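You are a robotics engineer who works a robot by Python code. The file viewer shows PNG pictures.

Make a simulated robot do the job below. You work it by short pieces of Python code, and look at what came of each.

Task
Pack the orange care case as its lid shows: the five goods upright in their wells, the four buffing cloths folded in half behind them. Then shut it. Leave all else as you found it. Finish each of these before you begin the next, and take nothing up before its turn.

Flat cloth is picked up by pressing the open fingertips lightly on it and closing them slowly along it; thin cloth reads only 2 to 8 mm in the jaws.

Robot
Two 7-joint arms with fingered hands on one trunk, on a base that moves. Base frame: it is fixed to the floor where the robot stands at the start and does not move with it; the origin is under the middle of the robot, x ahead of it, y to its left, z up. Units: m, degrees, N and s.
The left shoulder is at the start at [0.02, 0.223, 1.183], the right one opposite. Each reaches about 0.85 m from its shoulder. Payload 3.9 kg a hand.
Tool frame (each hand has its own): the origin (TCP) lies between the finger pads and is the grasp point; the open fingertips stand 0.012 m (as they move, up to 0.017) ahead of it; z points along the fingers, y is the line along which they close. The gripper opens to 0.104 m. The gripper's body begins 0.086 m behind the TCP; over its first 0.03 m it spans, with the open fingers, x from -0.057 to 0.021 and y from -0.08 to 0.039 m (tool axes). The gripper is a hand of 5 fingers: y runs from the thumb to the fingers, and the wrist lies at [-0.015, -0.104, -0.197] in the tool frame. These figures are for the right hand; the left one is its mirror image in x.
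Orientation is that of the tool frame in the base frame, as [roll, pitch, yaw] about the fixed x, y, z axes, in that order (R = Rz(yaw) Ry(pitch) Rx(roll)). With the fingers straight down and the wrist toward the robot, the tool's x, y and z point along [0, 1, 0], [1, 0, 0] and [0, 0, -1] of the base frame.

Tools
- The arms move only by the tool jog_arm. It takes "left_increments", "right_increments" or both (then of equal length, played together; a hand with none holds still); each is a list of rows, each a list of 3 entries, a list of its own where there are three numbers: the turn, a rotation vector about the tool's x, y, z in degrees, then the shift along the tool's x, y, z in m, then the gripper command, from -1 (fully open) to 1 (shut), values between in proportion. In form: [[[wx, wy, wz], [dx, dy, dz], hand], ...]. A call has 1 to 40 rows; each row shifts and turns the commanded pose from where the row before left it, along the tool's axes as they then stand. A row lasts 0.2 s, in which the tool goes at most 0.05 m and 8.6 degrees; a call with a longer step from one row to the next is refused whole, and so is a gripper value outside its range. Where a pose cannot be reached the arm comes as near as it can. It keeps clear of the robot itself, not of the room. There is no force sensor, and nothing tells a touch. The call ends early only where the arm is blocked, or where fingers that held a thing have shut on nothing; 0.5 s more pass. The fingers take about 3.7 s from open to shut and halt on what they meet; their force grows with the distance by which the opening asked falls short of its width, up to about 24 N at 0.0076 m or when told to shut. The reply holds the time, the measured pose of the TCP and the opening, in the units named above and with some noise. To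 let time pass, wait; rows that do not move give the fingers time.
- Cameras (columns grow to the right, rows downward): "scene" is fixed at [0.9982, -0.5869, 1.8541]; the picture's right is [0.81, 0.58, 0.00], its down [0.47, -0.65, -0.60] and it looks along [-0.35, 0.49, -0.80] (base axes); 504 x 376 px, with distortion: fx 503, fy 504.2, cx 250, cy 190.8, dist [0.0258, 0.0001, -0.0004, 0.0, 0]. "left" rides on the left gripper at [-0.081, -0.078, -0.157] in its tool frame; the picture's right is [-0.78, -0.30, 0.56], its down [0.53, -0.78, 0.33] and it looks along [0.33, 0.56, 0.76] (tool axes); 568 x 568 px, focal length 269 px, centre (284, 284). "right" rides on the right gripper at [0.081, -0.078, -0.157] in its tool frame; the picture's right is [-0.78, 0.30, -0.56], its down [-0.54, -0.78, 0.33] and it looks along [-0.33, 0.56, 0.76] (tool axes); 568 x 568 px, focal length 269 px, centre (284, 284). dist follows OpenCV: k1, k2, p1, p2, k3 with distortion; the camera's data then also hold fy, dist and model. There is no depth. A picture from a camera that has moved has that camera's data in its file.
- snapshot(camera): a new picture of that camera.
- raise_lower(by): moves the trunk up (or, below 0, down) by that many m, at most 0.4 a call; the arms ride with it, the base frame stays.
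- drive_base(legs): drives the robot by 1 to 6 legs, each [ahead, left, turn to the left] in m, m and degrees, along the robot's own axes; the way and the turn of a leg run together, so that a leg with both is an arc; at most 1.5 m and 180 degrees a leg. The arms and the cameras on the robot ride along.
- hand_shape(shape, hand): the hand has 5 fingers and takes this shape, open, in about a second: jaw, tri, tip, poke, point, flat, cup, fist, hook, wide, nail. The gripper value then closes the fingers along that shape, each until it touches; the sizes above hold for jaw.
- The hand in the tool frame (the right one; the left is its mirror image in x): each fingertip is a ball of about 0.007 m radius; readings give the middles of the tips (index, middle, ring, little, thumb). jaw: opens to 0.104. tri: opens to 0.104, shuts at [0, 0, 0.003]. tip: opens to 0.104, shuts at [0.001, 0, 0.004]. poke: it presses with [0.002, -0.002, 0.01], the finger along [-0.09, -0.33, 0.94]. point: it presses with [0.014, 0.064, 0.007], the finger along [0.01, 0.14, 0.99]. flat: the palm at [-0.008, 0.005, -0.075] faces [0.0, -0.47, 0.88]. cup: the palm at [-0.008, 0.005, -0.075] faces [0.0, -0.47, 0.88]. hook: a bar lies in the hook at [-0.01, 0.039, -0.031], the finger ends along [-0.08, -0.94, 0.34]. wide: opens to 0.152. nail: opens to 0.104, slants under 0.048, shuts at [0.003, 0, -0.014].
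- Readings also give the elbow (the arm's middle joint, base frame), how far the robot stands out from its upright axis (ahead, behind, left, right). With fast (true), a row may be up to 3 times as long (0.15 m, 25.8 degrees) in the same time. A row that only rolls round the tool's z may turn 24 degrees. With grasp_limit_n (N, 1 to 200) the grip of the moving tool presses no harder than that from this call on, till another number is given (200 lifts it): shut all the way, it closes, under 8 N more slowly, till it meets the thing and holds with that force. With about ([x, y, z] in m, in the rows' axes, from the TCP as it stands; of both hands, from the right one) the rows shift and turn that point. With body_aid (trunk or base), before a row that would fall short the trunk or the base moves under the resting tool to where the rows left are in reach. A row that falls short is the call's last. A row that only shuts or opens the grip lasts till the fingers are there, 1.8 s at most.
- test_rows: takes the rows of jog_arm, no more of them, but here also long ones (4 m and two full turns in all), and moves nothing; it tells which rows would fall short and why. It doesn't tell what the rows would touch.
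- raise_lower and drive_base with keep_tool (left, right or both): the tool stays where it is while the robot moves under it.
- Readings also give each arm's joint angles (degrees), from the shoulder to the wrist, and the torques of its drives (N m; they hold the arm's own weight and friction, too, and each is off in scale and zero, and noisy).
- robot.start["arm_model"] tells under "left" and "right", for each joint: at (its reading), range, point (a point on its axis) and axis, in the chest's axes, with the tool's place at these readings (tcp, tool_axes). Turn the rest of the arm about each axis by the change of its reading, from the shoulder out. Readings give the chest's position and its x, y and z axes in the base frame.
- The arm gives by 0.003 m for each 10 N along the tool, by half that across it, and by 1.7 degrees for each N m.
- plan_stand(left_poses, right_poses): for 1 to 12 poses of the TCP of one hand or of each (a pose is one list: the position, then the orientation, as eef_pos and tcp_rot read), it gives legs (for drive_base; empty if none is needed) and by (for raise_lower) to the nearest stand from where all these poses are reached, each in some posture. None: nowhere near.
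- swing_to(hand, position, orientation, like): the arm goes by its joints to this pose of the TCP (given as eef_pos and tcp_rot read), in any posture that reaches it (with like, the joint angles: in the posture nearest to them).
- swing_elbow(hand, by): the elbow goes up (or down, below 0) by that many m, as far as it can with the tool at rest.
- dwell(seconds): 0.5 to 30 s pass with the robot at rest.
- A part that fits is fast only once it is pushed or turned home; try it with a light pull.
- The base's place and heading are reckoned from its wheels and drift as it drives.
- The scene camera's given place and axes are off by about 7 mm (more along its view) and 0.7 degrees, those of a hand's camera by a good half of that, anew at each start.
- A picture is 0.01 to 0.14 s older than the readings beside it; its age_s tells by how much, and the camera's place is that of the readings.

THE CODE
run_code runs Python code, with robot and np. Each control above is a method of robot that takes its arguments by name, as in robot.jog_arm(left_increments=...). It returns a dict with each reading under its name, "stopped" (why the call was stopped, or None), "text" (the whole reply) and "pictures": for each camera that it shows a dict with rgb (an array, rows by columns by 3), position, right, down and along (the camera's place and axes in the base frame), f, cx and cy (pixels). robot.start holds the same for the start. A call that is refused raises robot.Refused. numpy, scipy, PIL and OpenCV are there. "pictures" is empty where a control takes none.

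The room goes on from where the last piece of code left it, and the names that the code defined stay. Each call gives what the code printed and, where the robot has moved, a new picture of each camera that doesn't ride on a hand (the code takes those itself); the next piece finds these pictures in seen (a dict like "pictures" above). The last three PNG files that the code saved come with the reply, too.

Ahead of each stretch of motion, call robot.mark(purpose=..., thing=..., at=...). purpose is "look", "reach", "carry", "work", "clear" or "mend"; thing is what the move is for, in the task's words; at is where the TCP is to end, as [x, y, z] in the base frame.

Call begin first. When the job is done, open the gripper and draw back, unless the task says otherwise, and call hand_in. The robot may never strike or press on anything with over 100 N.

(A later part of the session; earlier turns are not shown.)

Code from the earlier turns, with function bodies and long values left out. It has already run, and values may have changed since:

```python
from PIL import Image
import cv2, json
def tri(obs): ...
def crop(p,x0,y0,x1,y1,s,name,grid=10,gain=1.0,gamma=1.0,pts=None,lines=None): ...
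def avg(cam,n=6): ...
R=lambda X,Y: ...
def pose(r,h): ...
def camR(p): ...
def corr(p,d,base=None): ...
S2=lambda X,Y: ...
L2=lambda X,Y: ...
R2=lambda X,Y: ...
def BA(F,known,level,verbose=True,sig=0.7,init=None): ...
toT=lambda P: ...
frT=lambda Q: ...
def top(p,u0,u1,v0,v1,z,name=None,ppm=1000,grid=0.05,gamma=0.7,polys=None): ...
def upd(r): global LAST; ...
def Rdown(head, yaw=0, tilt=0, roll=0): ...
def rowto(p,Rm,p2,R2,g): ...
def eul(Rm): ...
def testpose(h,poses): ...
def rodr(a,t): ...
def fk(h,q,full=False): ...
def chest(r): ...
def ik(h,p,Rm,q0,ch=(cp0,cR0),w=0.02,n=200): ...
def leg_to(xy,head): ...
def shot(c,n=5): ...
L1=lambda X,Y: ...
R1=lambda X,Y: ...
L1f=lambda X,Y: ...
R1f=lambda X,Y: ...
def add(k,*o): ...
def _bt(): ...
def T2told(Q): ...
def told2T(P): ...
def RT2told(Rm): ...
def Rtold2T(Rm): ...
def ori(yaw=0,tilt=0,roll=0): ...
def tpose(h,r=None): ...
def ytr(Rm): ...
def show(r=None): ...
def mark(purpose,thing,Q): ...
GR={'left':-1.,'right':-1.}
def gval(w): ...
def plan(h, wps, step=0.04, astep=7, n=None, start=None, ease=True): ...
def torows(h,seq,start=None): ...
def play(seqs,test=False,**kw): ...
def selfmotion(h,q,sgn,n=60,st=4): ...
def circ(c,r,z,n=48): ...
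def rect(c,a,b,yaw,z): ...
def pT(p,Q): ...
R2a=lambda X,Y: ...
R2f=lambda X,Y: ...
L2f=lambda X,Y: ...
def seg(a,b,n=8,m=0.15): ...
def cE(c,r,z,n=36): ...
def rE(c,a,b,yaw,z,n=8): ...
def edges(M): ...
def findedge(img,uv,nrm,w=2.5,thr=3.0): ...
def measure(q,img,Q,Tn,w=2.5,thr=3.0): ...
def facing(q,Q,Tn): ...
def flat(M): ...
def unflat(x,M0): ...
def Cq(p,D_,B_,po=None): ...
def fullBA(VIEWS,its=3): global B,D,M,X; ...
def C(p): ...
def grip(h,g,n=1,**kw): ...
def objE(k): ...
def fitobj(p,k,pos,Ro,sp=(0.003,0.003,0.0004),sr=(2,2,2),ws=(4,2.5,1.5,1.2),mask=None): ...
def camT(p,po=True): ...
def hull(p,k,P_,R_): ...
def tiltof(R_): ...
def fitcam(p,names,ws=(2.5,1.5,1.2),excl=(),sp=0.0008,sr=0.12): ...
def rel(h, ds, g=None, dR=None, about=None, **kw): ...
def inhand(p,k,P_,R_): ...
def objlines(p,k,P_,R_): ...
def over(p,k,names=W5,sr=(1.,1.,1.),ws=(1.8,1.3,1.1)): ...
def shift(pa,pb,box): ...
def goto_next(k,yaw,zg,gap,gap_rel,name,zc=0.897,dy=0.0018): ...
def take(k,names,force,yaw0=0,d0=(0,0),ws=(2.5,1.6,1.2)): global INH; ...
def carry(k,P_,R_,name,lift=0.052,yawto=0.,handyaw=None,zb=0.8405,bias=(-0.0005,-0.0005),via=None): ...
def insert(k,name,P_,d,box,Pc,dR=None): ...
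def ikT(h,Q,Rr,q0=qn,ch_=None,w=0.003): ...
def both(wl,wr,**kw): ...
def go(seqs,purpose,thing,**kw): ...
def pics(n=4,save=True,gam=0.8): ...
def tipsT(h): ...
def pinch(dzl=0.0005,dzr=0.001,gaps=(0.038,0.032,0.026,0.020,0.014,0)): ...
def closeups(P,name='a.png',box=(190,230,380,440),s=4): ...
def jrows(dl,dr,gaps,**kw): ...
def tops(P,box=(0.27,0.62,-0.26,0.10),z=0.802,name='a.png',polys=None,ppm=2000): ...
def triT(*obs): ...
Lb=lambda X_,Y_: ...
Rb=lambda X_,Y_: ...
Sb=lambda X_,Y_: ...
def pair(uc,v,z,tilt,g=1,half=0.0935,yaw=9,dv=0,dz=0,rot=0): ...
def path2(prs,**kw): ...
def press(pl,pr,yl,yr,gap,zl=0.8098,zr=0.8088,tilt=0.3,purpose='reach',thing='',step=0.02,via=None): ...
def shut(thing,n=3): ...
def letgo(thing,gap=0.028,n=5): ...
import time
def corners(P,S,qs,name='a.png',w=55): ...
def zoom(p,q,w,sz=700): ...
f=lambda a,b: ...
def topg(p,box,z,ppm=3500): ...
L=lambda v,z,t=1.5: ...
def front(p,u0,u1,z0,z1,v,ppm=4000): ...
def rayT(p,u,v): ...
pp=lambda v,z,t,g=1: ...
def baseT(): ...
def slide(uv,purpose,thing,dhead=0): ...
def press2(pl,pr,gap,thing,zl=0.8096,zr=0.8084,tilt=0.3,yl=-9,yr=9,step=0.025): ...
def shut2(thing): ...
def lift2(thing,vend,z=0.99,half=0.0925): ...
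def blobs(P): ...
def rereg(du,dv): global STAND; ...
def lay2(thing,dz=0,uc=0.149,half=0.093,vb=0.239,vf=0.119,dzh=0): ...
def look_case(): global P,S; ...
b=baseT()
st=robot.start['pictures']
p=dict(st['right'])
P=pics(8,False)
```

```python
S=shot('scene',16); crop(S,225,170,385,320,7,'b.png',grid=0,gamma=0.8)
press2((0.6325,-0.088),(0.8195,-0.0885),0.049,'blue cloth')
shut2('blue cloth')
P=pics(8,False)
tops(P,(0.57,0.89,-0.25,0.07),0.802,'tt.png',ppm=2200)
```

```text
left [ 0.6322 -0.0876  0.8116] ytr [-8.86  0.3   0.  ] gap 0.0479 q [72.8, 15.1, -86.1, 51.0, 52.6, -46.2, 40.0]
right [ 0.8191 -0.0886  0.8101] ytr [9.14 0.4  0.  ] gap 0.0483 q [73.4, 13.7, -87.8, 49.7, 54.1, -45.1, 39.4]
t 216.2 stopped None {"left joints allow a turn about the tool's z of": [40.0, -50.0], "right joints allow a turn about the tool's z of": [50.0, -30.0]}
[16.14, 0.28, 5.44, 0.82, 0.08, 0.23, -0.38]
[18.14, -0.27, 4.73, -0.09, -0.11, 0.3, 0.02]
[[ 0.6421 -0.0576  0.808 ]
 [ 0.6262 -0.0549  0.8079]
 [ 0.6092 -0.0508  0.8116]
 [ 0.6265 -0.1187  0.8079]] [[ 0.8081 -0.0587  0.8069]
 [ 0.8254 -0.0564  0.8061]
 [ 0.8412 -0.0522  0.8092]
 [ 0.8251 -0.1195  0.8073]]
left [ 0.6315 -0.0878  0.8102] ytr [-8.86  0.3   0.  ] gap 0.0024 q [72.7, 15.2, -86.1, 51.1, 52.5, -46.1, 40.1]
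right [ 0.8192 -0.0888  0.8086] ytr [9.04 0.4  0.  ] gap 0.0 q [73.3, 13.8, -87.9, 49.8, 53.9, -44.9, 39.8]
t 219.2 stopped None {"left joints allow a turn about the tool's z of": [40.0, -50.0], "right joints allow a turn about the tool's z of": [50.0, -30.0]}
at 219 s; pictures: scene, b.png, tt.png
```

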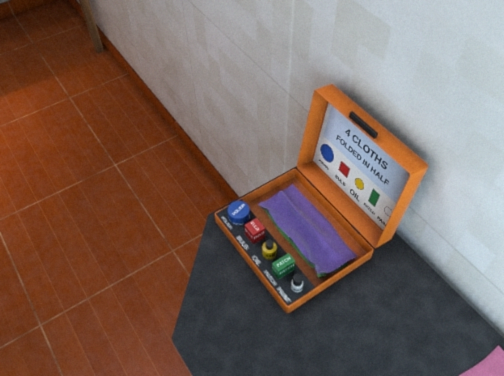

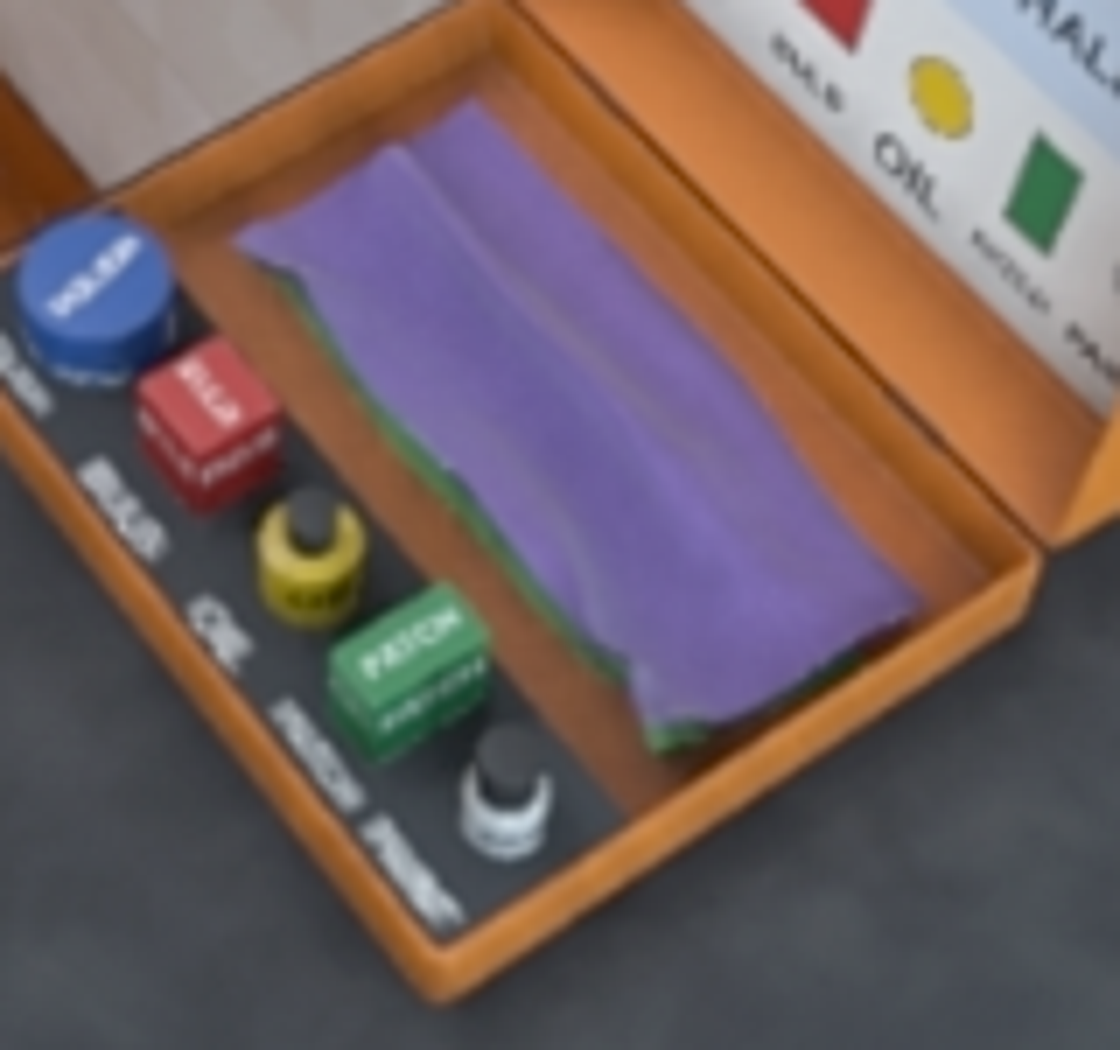

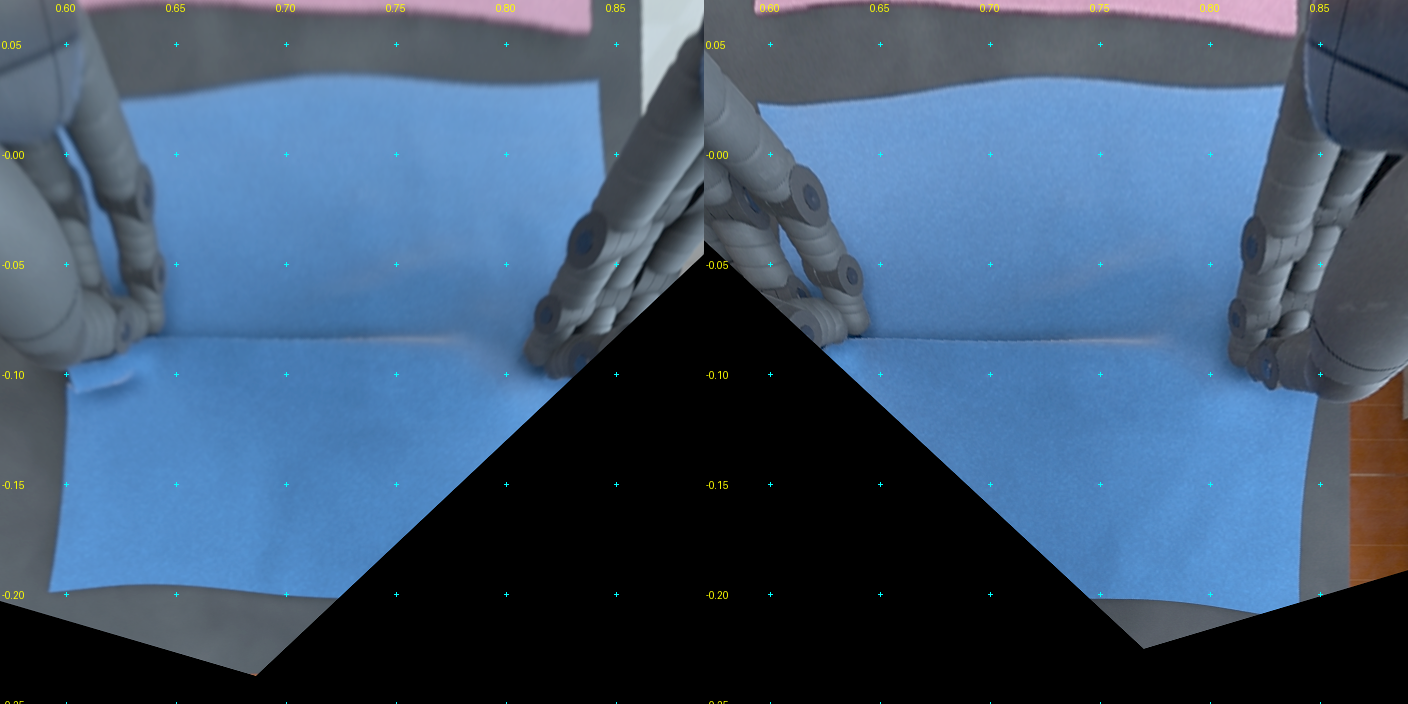

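```python
def repinch(h,p_,y,gap,z,thing):
    g=gval(gap); q0=tpose(h)[0]
    sq=[(np.array([q0[0],q0[1],0.817]),ori(y,0.3),gval(0.004))]+[(np.array([*p_,0.821]),ori(y,0.3),g)]*8+[(np.array([*p_,zz]),ori(y,0.3),g) for zz in (0.816,0.812,z)]
    r=go({h:sq},'mend',thing); print(r[h+'_joint torques']); print(tipsT(h)[[0,1,2,4]])
    mark('mend',thing,tpose(h)[0]); r=upd(robot.jog_arm(**{h+'_increments':[[[0,0,0],[0,0,0],1]]*2})); GR[h]=1.; show(); print(r[h+'_joint torques'])
repinch('right',(0.818,-0.0885),9,0.055,0.8072,'blue cloth')
P=pics(8,False)
tops(P,(0.57,0.89,-0.25,0.07),0.802,'tt.png',ppm=2200)
```

```text
left [ 0.632  -0.0881  0.8107] ytr [-8.86  0.4   0.  ] gap 0.0014 q [72.7, 15.2, -86.1, 51.0, 52.6, -46.1, 40.1]
right [ 0.8175 -0.0876  0.81  ] ytr [9.04 0.4  0.  ] gap 0.0549 q [73.2, 13.2, -87.2, 48.8, 54.1, -45.1, 38.9]
t 221.9 stopped None {"right joints allow a turn about the tool's z of": [50.0, -30.0]}
[16.69, 0.26, 4.55, -0.09, -0.27, 0.14, -0.07]
[[ 0.8069 -0.0547  0.8066]
 [ 0.8224 -0.0508  0.8068]
 [ 0.8381 -0.0487  0.8103]
 [ 0.8235 -0.1226  0.8073]]
left [ 0.6322 -0.088   0.8107] ytr [-8.86  0.4   0.  ] gap 0.001 q [72.7, 15.1, -86.1, 50.9, 52.6, -46.0, 40.0]
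right [ 0.8185 -0.0874  0.8091] ytr [9.04 0.4  0.1 ] gap 0.0046 q [73.1, 13.2, -87.1, 48.7, 54.1, -45.0, 38.7]
t 224.9 stopped None {"right joints allow a turn about the tool's z of": [50.0, -30.0]}
[16.92, 0.07, 4.47, 0.56, -0.01, 0.15, -0.02]
at 225 s; pictures: scene, tt.png
```

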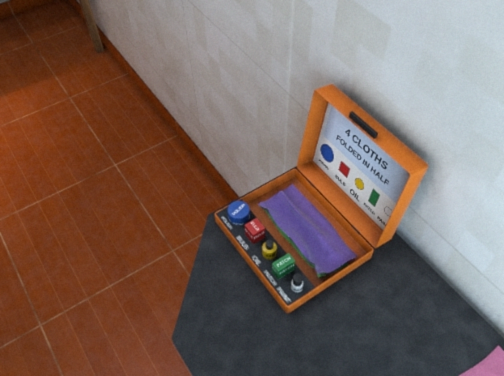

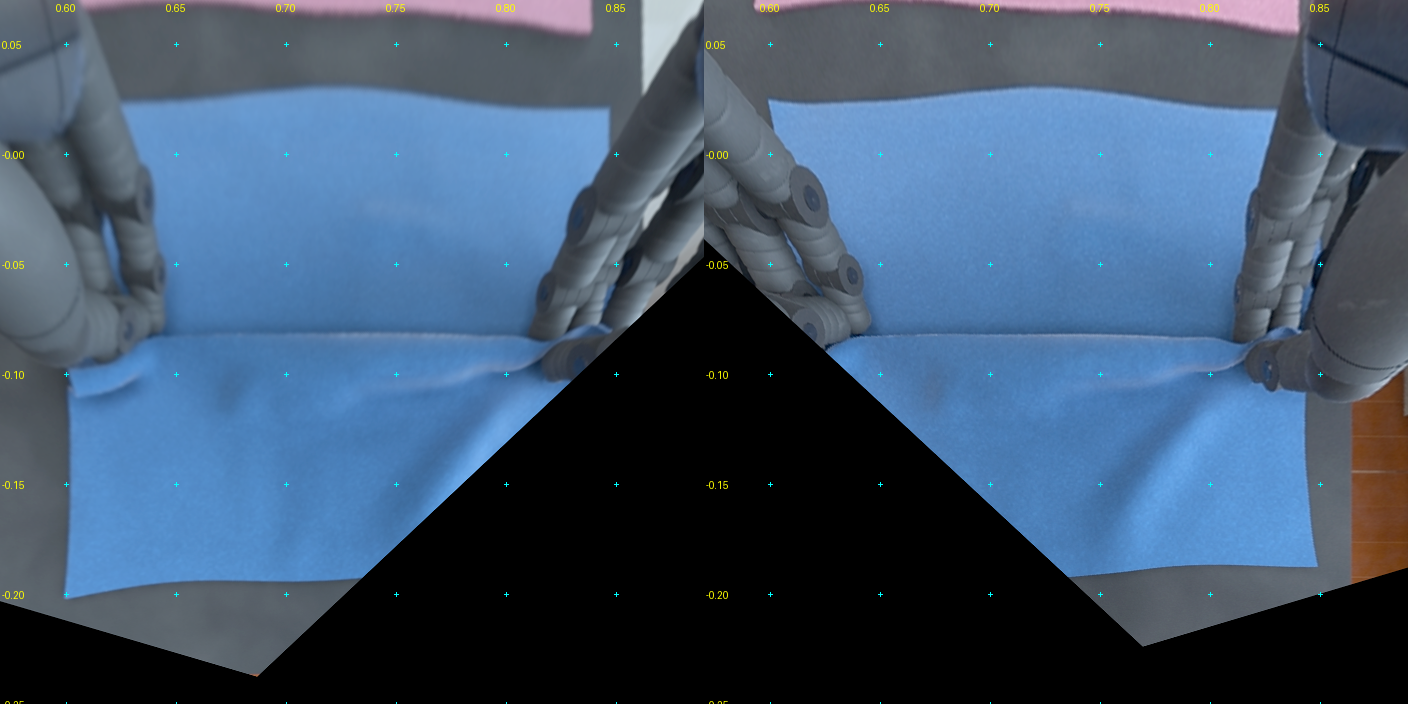

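```python
lift2('blue cloth',-0.07,z=1.035,half=0.0935)
time.sleep(1.5)
P=pics(8,False)
fb=(0.565,0.885,0.87,1.05,-0.07)
Image.fromarray(np.vstack([front(P['left'],*fb),front(P['right'],*fb)])).save('tt.png')
```

```text
left [ 0.632  -0.0713  0.9942] ytr [-9.16 18.7   0.1 ] gap 0.0 q [83.6, 26.9, -82.3, 76.7, 39.2, -52.6, 54.7]
right [ 0.8187 -0.0722  0.9923] ytr [ 8.74 18.5  -0.2 ] gap 0.0 q [84.6, 25.5, -84.2, 75.6, 39.9, -51.9, 55.6]
t 227.6 stopped stopped in row 11 (left hand): the held thing left the tool; the commanded pose is now the measured one {"left joints allow a turn about the tool's z of": [80.0, -90.0], "right joints allow a turn about the tool's z of": [90.0, -80.0], 'stopped in row 11 (left hand)': 'the held thing left the tool; the commanded pose is now the measured one'}
at 228 s; pictures: scene, tt.png
```

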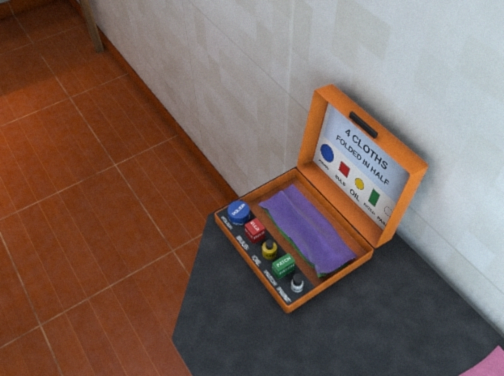

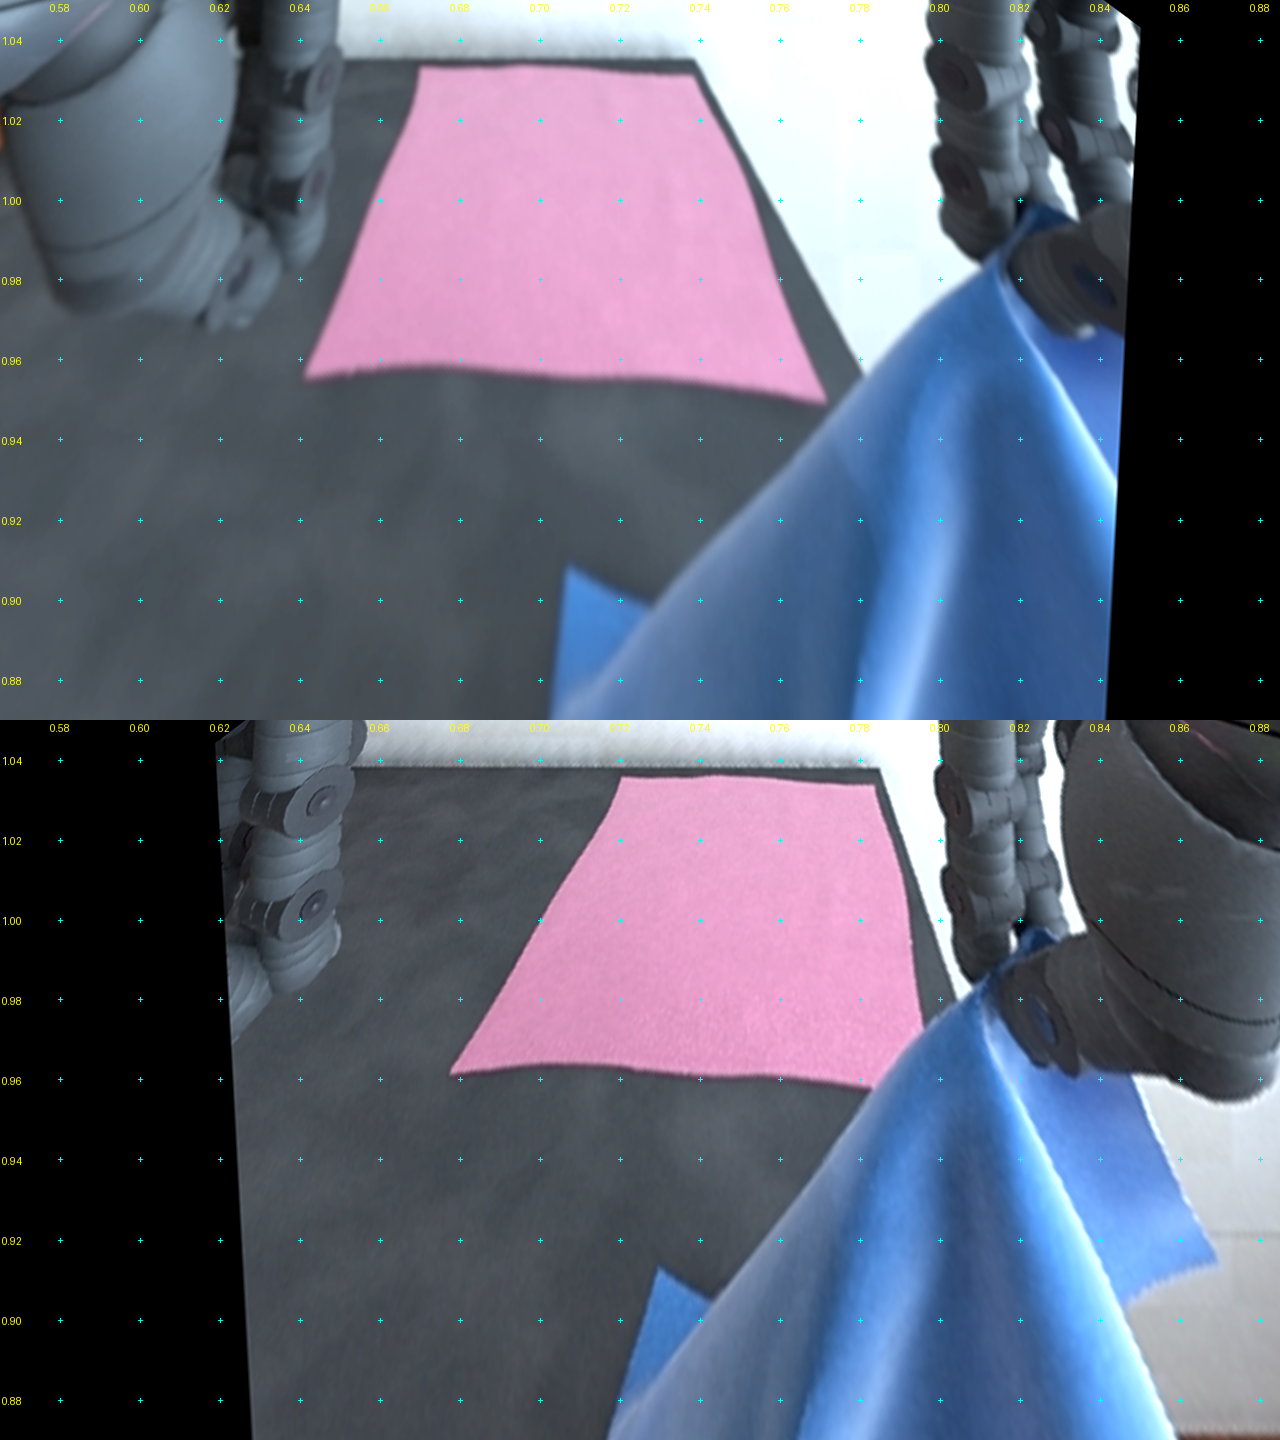

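```python
P=pics(8,True)
tops(P,(0.54,0.90,-0.26,0.08),0.802,'tt.png')
```

```text
at 228 s; pictures: left.png, right.png, tt.png
```

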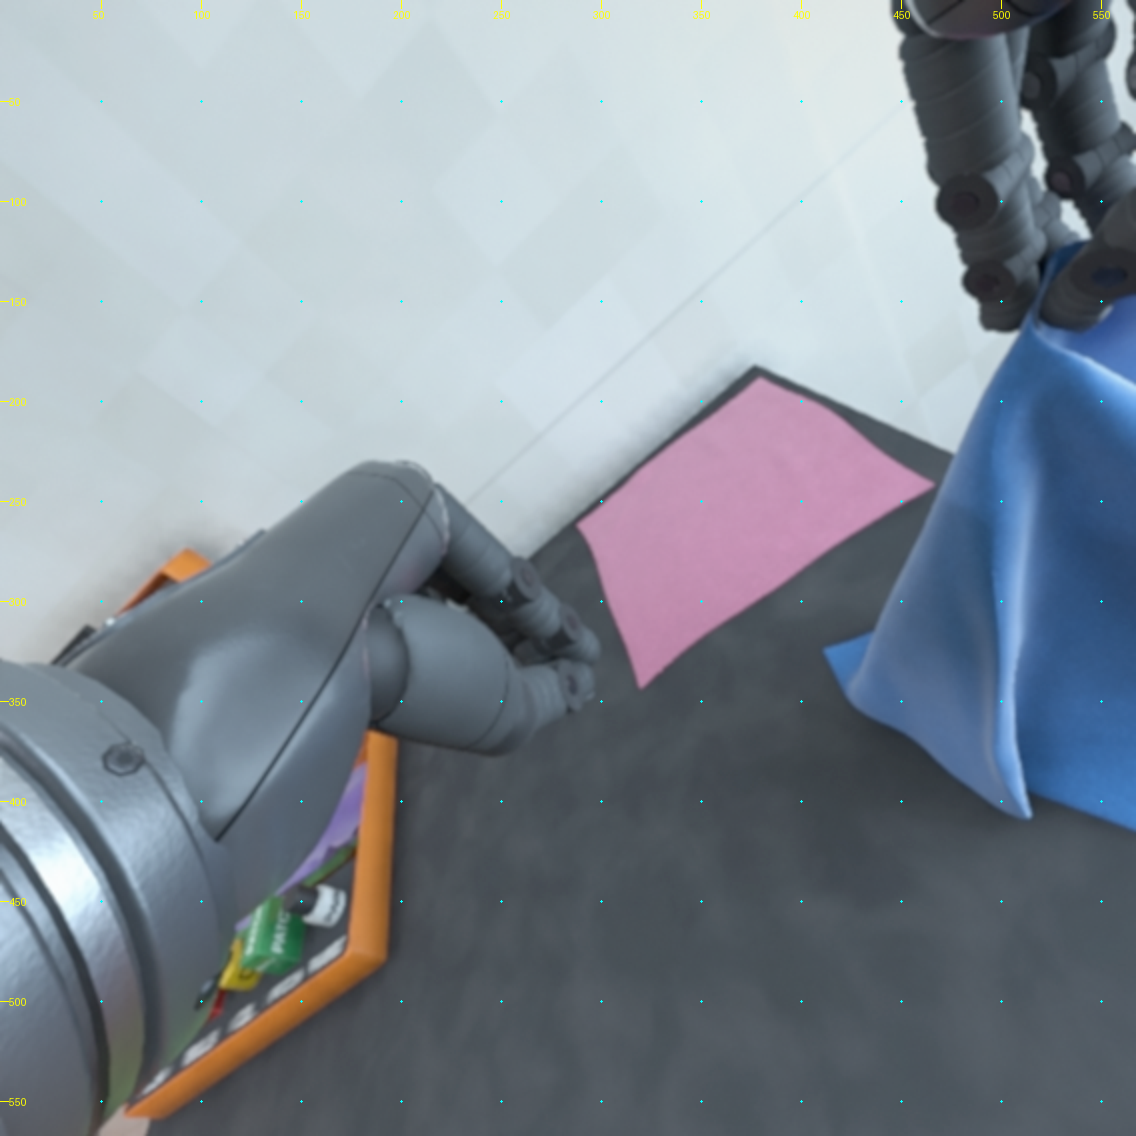

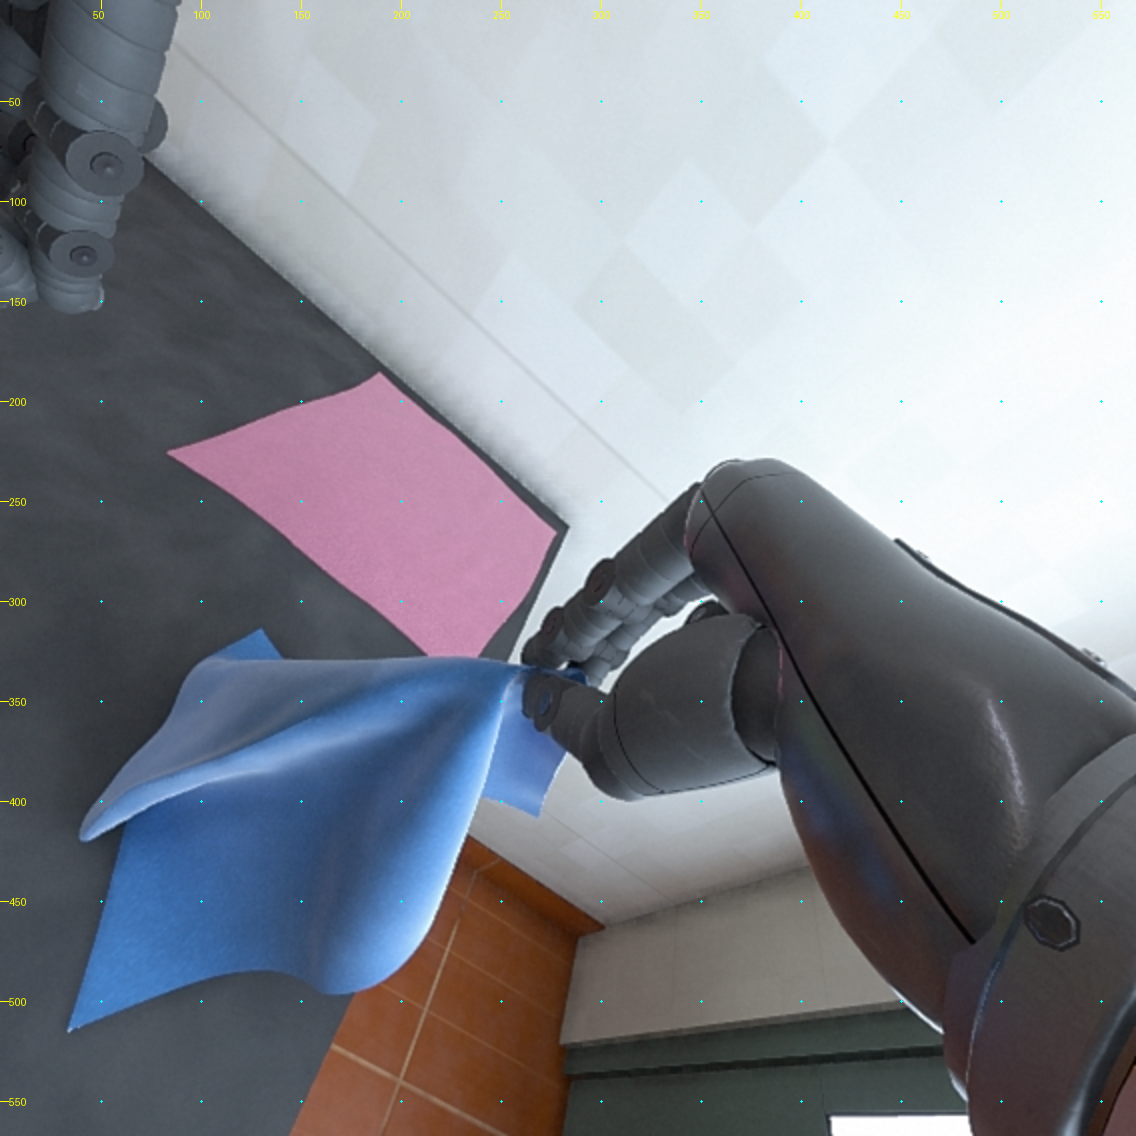

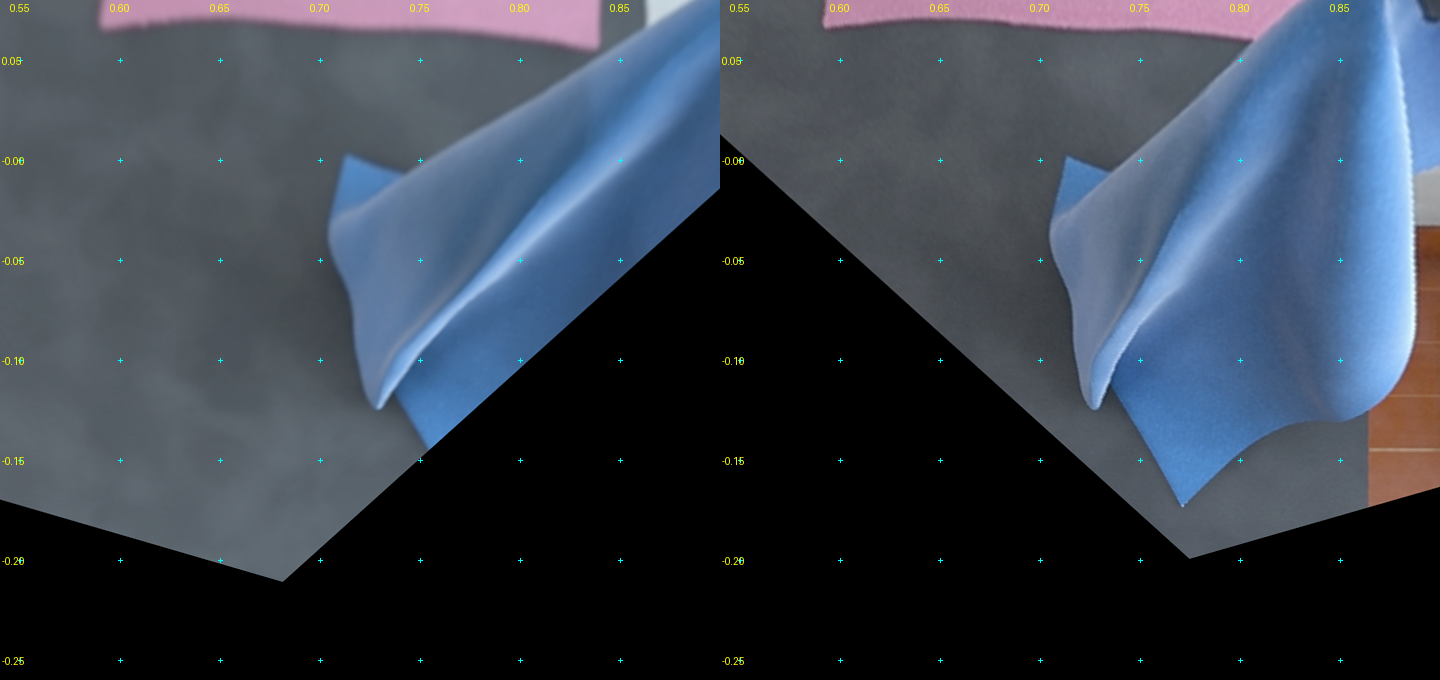

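```python
GR['left']=1.; GR['right']=1.
g=gval(0.04)
wl=[([0.685,-0.088,0.965],ori(-2,15),g),([0.727,-0.105,0.925],ori(5,10),g)]
wr=[([0.877,-0.068,0.952],ori(16,14),1),([0.917,-0.062,0.885],ori(23,8),1)]
go(both(wl,wr,step=0.018),'mend','blue cloth')
time.sleep(1.0)
P=pics(8,True)
tops(P,(0.60,0.96,-0.26,0.08),0.803,'tt.png')
```

```text
left [ 0.7268 -0.1051  0.9247] ytr [ 4.84 10.1   0.1 ] gap 0.0385 q [79.4, 8.5, -84.3, 66.6, 32.9, -69.5, 71.9]
right [ 0.9168 -0.061   0.885 ] ytr [23.14  8.3   0.2 ] gap 0.0 q [77.1, 28.5, -82.4, 54.0, 77.2, -37.3, 2.9]
t 231.7 stopped None {"left joints allow a turn about the tool's z of": [90.0, -50.0], "right joints allow a turn about the tool's z of": [90.0, -30.0]}
at 232 s; pictures: scene, left.png, right.png, tt.png
```

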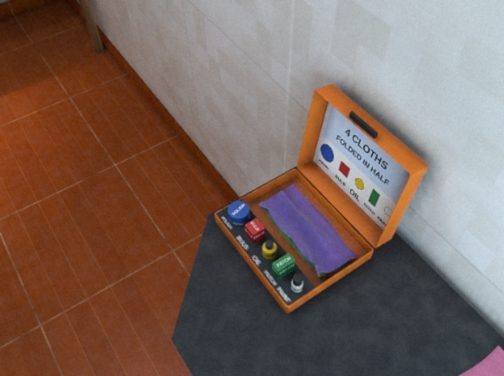

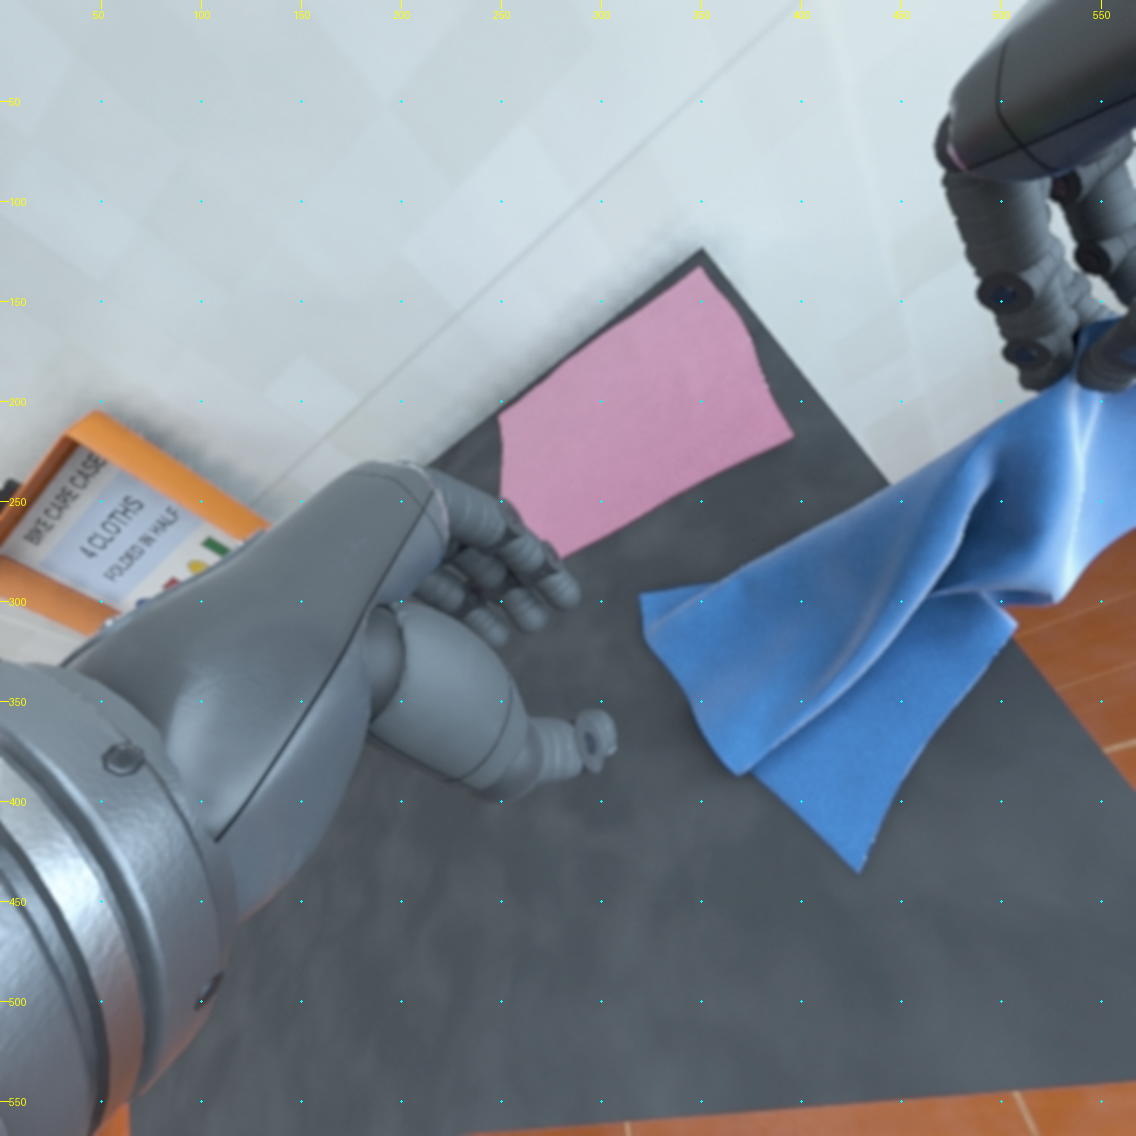

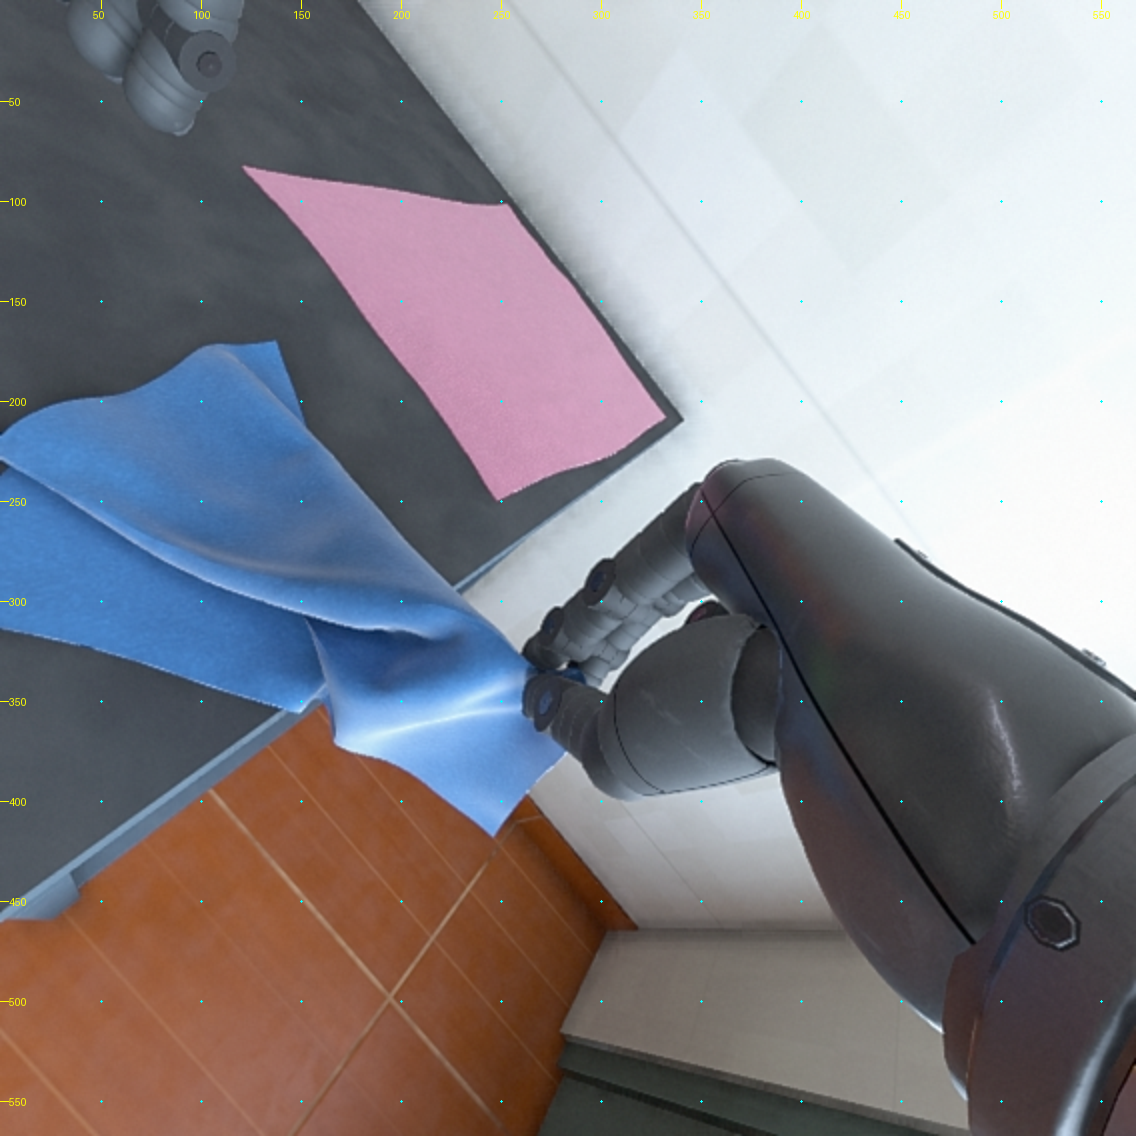

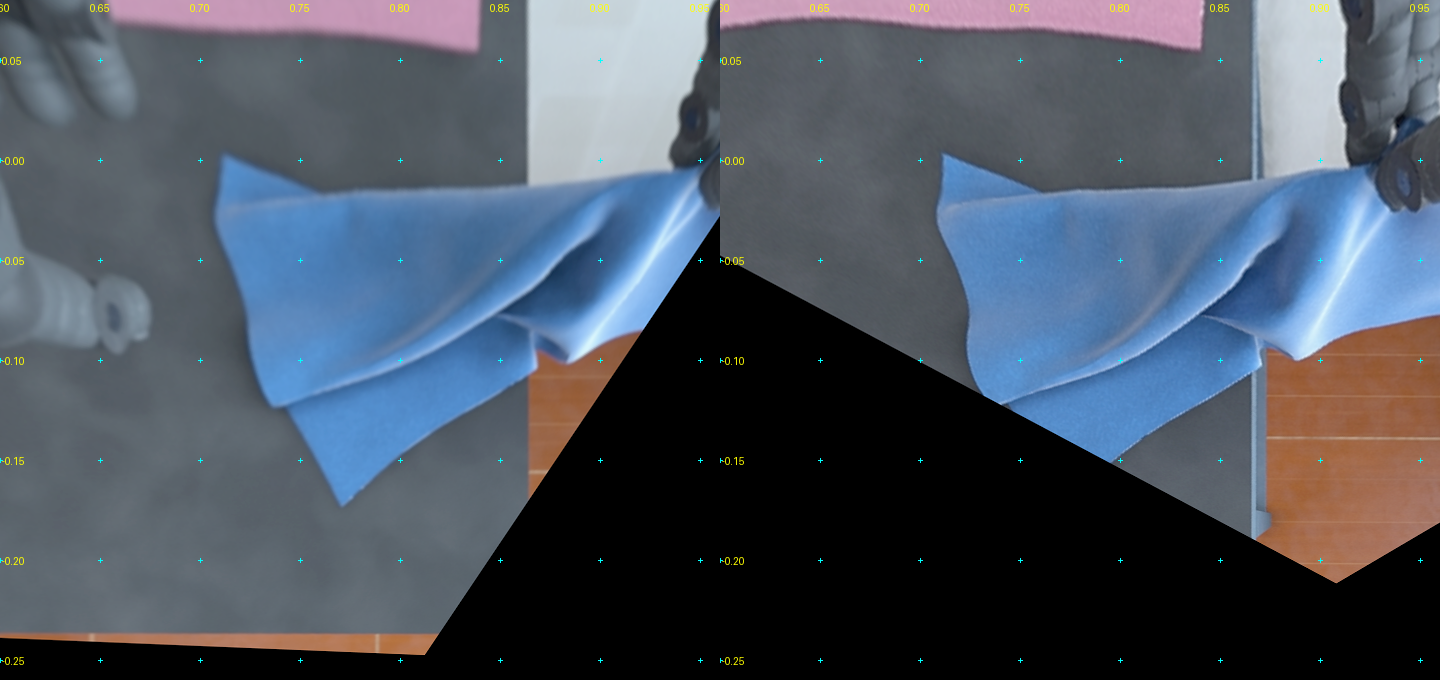

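```python
g=gval(0.042); p_=(0.759,-0.1025); y=17
sq=plan('left',[([*p_,0.835],ori(y,0.5),g)],step=0.022)
sq+=[(np.array([*p_,zz]),ori(y,0.3),g) for zz in (0.822,0.815,0.8105)]
sq+=[(np.array([*p_,0.8105]),ori(y,0.3),gval(0.096))]*2
sq+=[(np.array([*p_,zz]),ori(y,t),gval(0.096)) for zz,t in ((0.818,0.3),(0.832,1),(0.846,2),(0.852,3))]
r=go({'left':sq},'mend','blue cloth')
P=pics(8,False)
tops(P,(0.60,0.96,-0.26,0.08),0.803,'tt.png')
Image.fromarray(np.hstack([cv2.resize(P[h]['rgb'],(800,800),interpolation=cv2.INTER_CUBIC) for h in ['left','right']])).save('a.png')
```

```text
left [ 0.7601 -0.1027  0.8522] ytr [17.14  3.1  -0.1 ] gap 0.0948 q [75.2, -7.7, -84.2, 39.6, 34.1, -68.1, 75.7]
right [ 0.9168 -0.0615  0.8848] ytr [23.14  8.3   0.2 ] gap 0.0 q [77.1, 28.6, -82.5, 54.3, 77.0, -37.4, 3.2]
t 235.9 stopped None {"left joints allow a turn about the tool's z of": [70.0, -10.0]}
at 236 s; pictures: scene, tt.png, a.png
```

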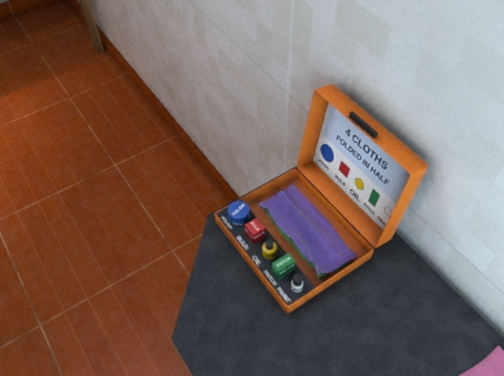

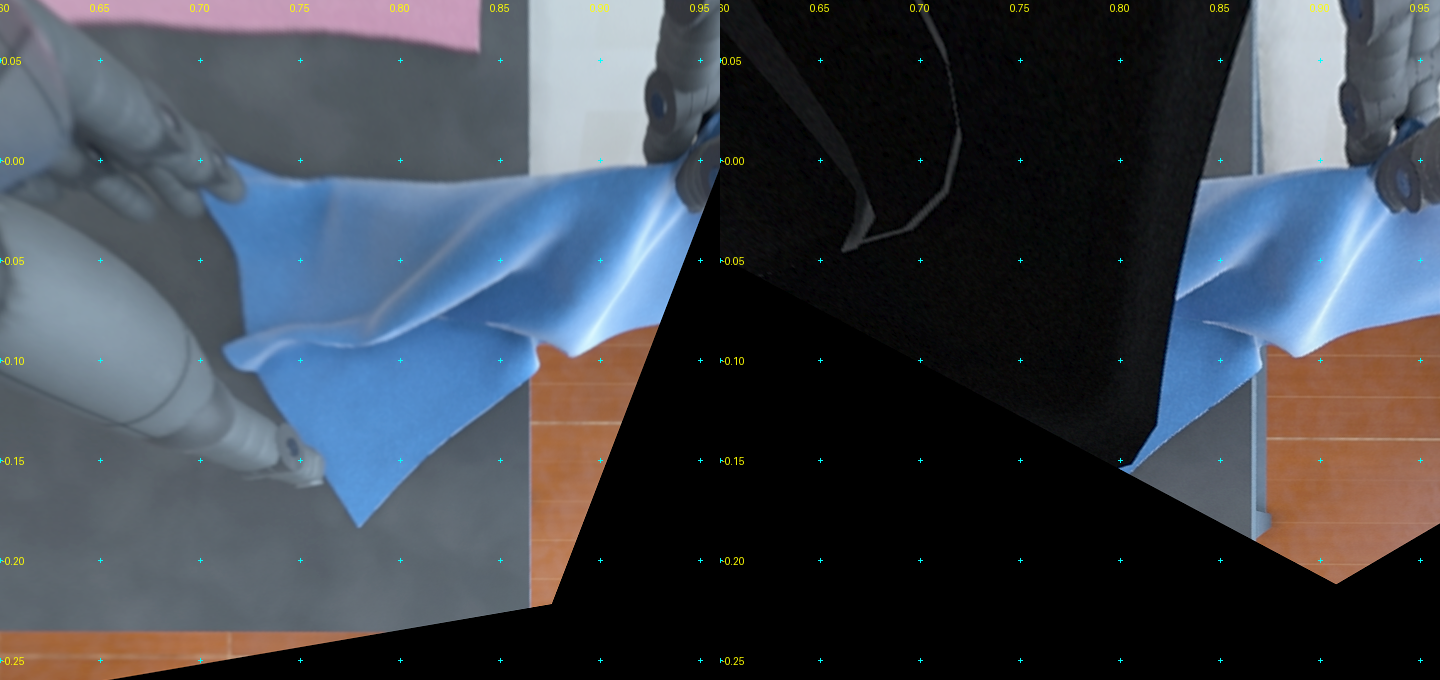

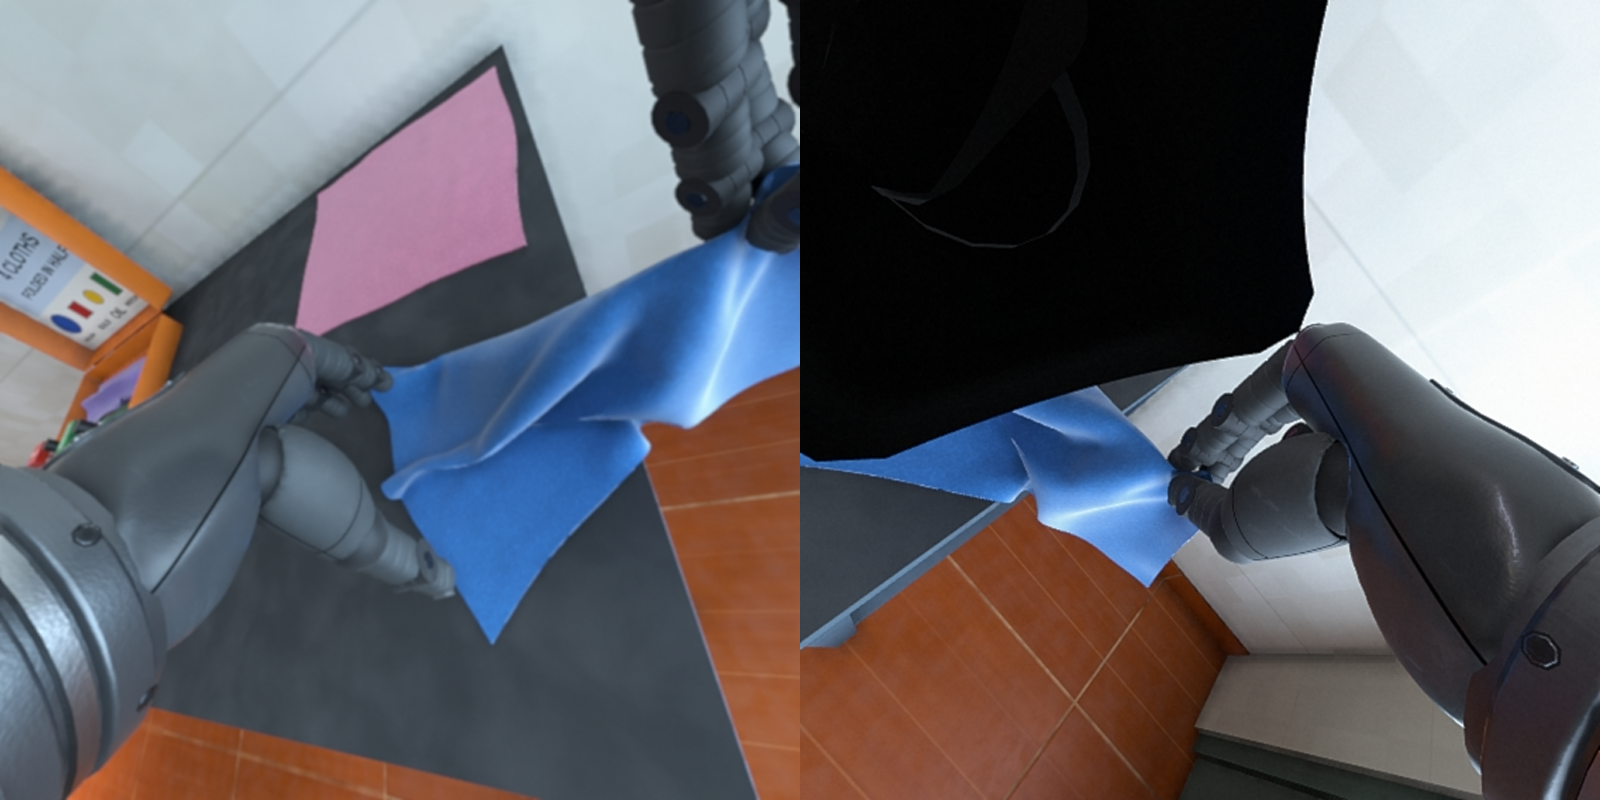

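```python
p_=(0.7515,-0.0945); y=8; g=gval(0.04)
sq=[(np.array([0.757,-0.10,0.847]),ori(13,2),g),(np.array([0.753,-0.096,0.842]),ori(9,1),g)]+[(np.array([*p_,0.839]),ori(y,0.5),g)]*5+[(np.array([*p_,zz]),ori(y,0.3),g) for zz in (0.830,0.821,0.815,0.8118)]
r=go({'left':sq},'mend','blue cloth')
P0=pics(6,False)
mark('mend','blue cloth',tpose('left')[0]); r=upd(robot.jog_arm(left_increments=[[[0,0,0],[0,0,0],1]]*2)); GR['left']=1.; show()
P=pics(8,False)
tops({'left':P0['left'],'right':P['left']},(0.64,0.96,-0.24,0.06),0.803,'tt.png',ppm=2400)
Image.fromarray(np.hstack([cv2.resize(P[h]['rgb'],(800,800),interpolation=cv2.INTER_CUBIC) for h in ['left','right']])).save('a.png')
```

```text
left [ 0.7509 -0.0936  0.8122] ytr [8.24 0.3  0.1 ] gap 0.0403 q [72.2, -8.5, -82.2, 30.9, 37.7, -56.6, 61.7]
right [ 0.9168 -0.0615  0.8847] ytr [23.14  8.3   0.2 ] gap 0.0 q [77.1, 28.6, -82.5, 54.3, 77.0, -37.3, 3.2]
t 238.6 stopped None {"left joints allow a turn about the tool's z of": [40.0, -10.0]}
left [ 0.751  -0.0938  0.8122] ytr [8.24 0.3  0.1 ] gap 0.0 q [72.2, -8.6, -82.2, 30.7, 37.8, -56.6, 61.6]
right [ 0.9168 -0.0616  0.8847] ytr [23.14  8.3   0.2 ] gap 0.0 q [77.1, 28.6, -82.5, 54.2, 77.0, -37.3, 3.1]
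t 241.3 stopped None {"left joints allow a turn about the tool's z of": [40.0, -10.0]}
at 242 s; pictures: scene, tt.png, a.png
```

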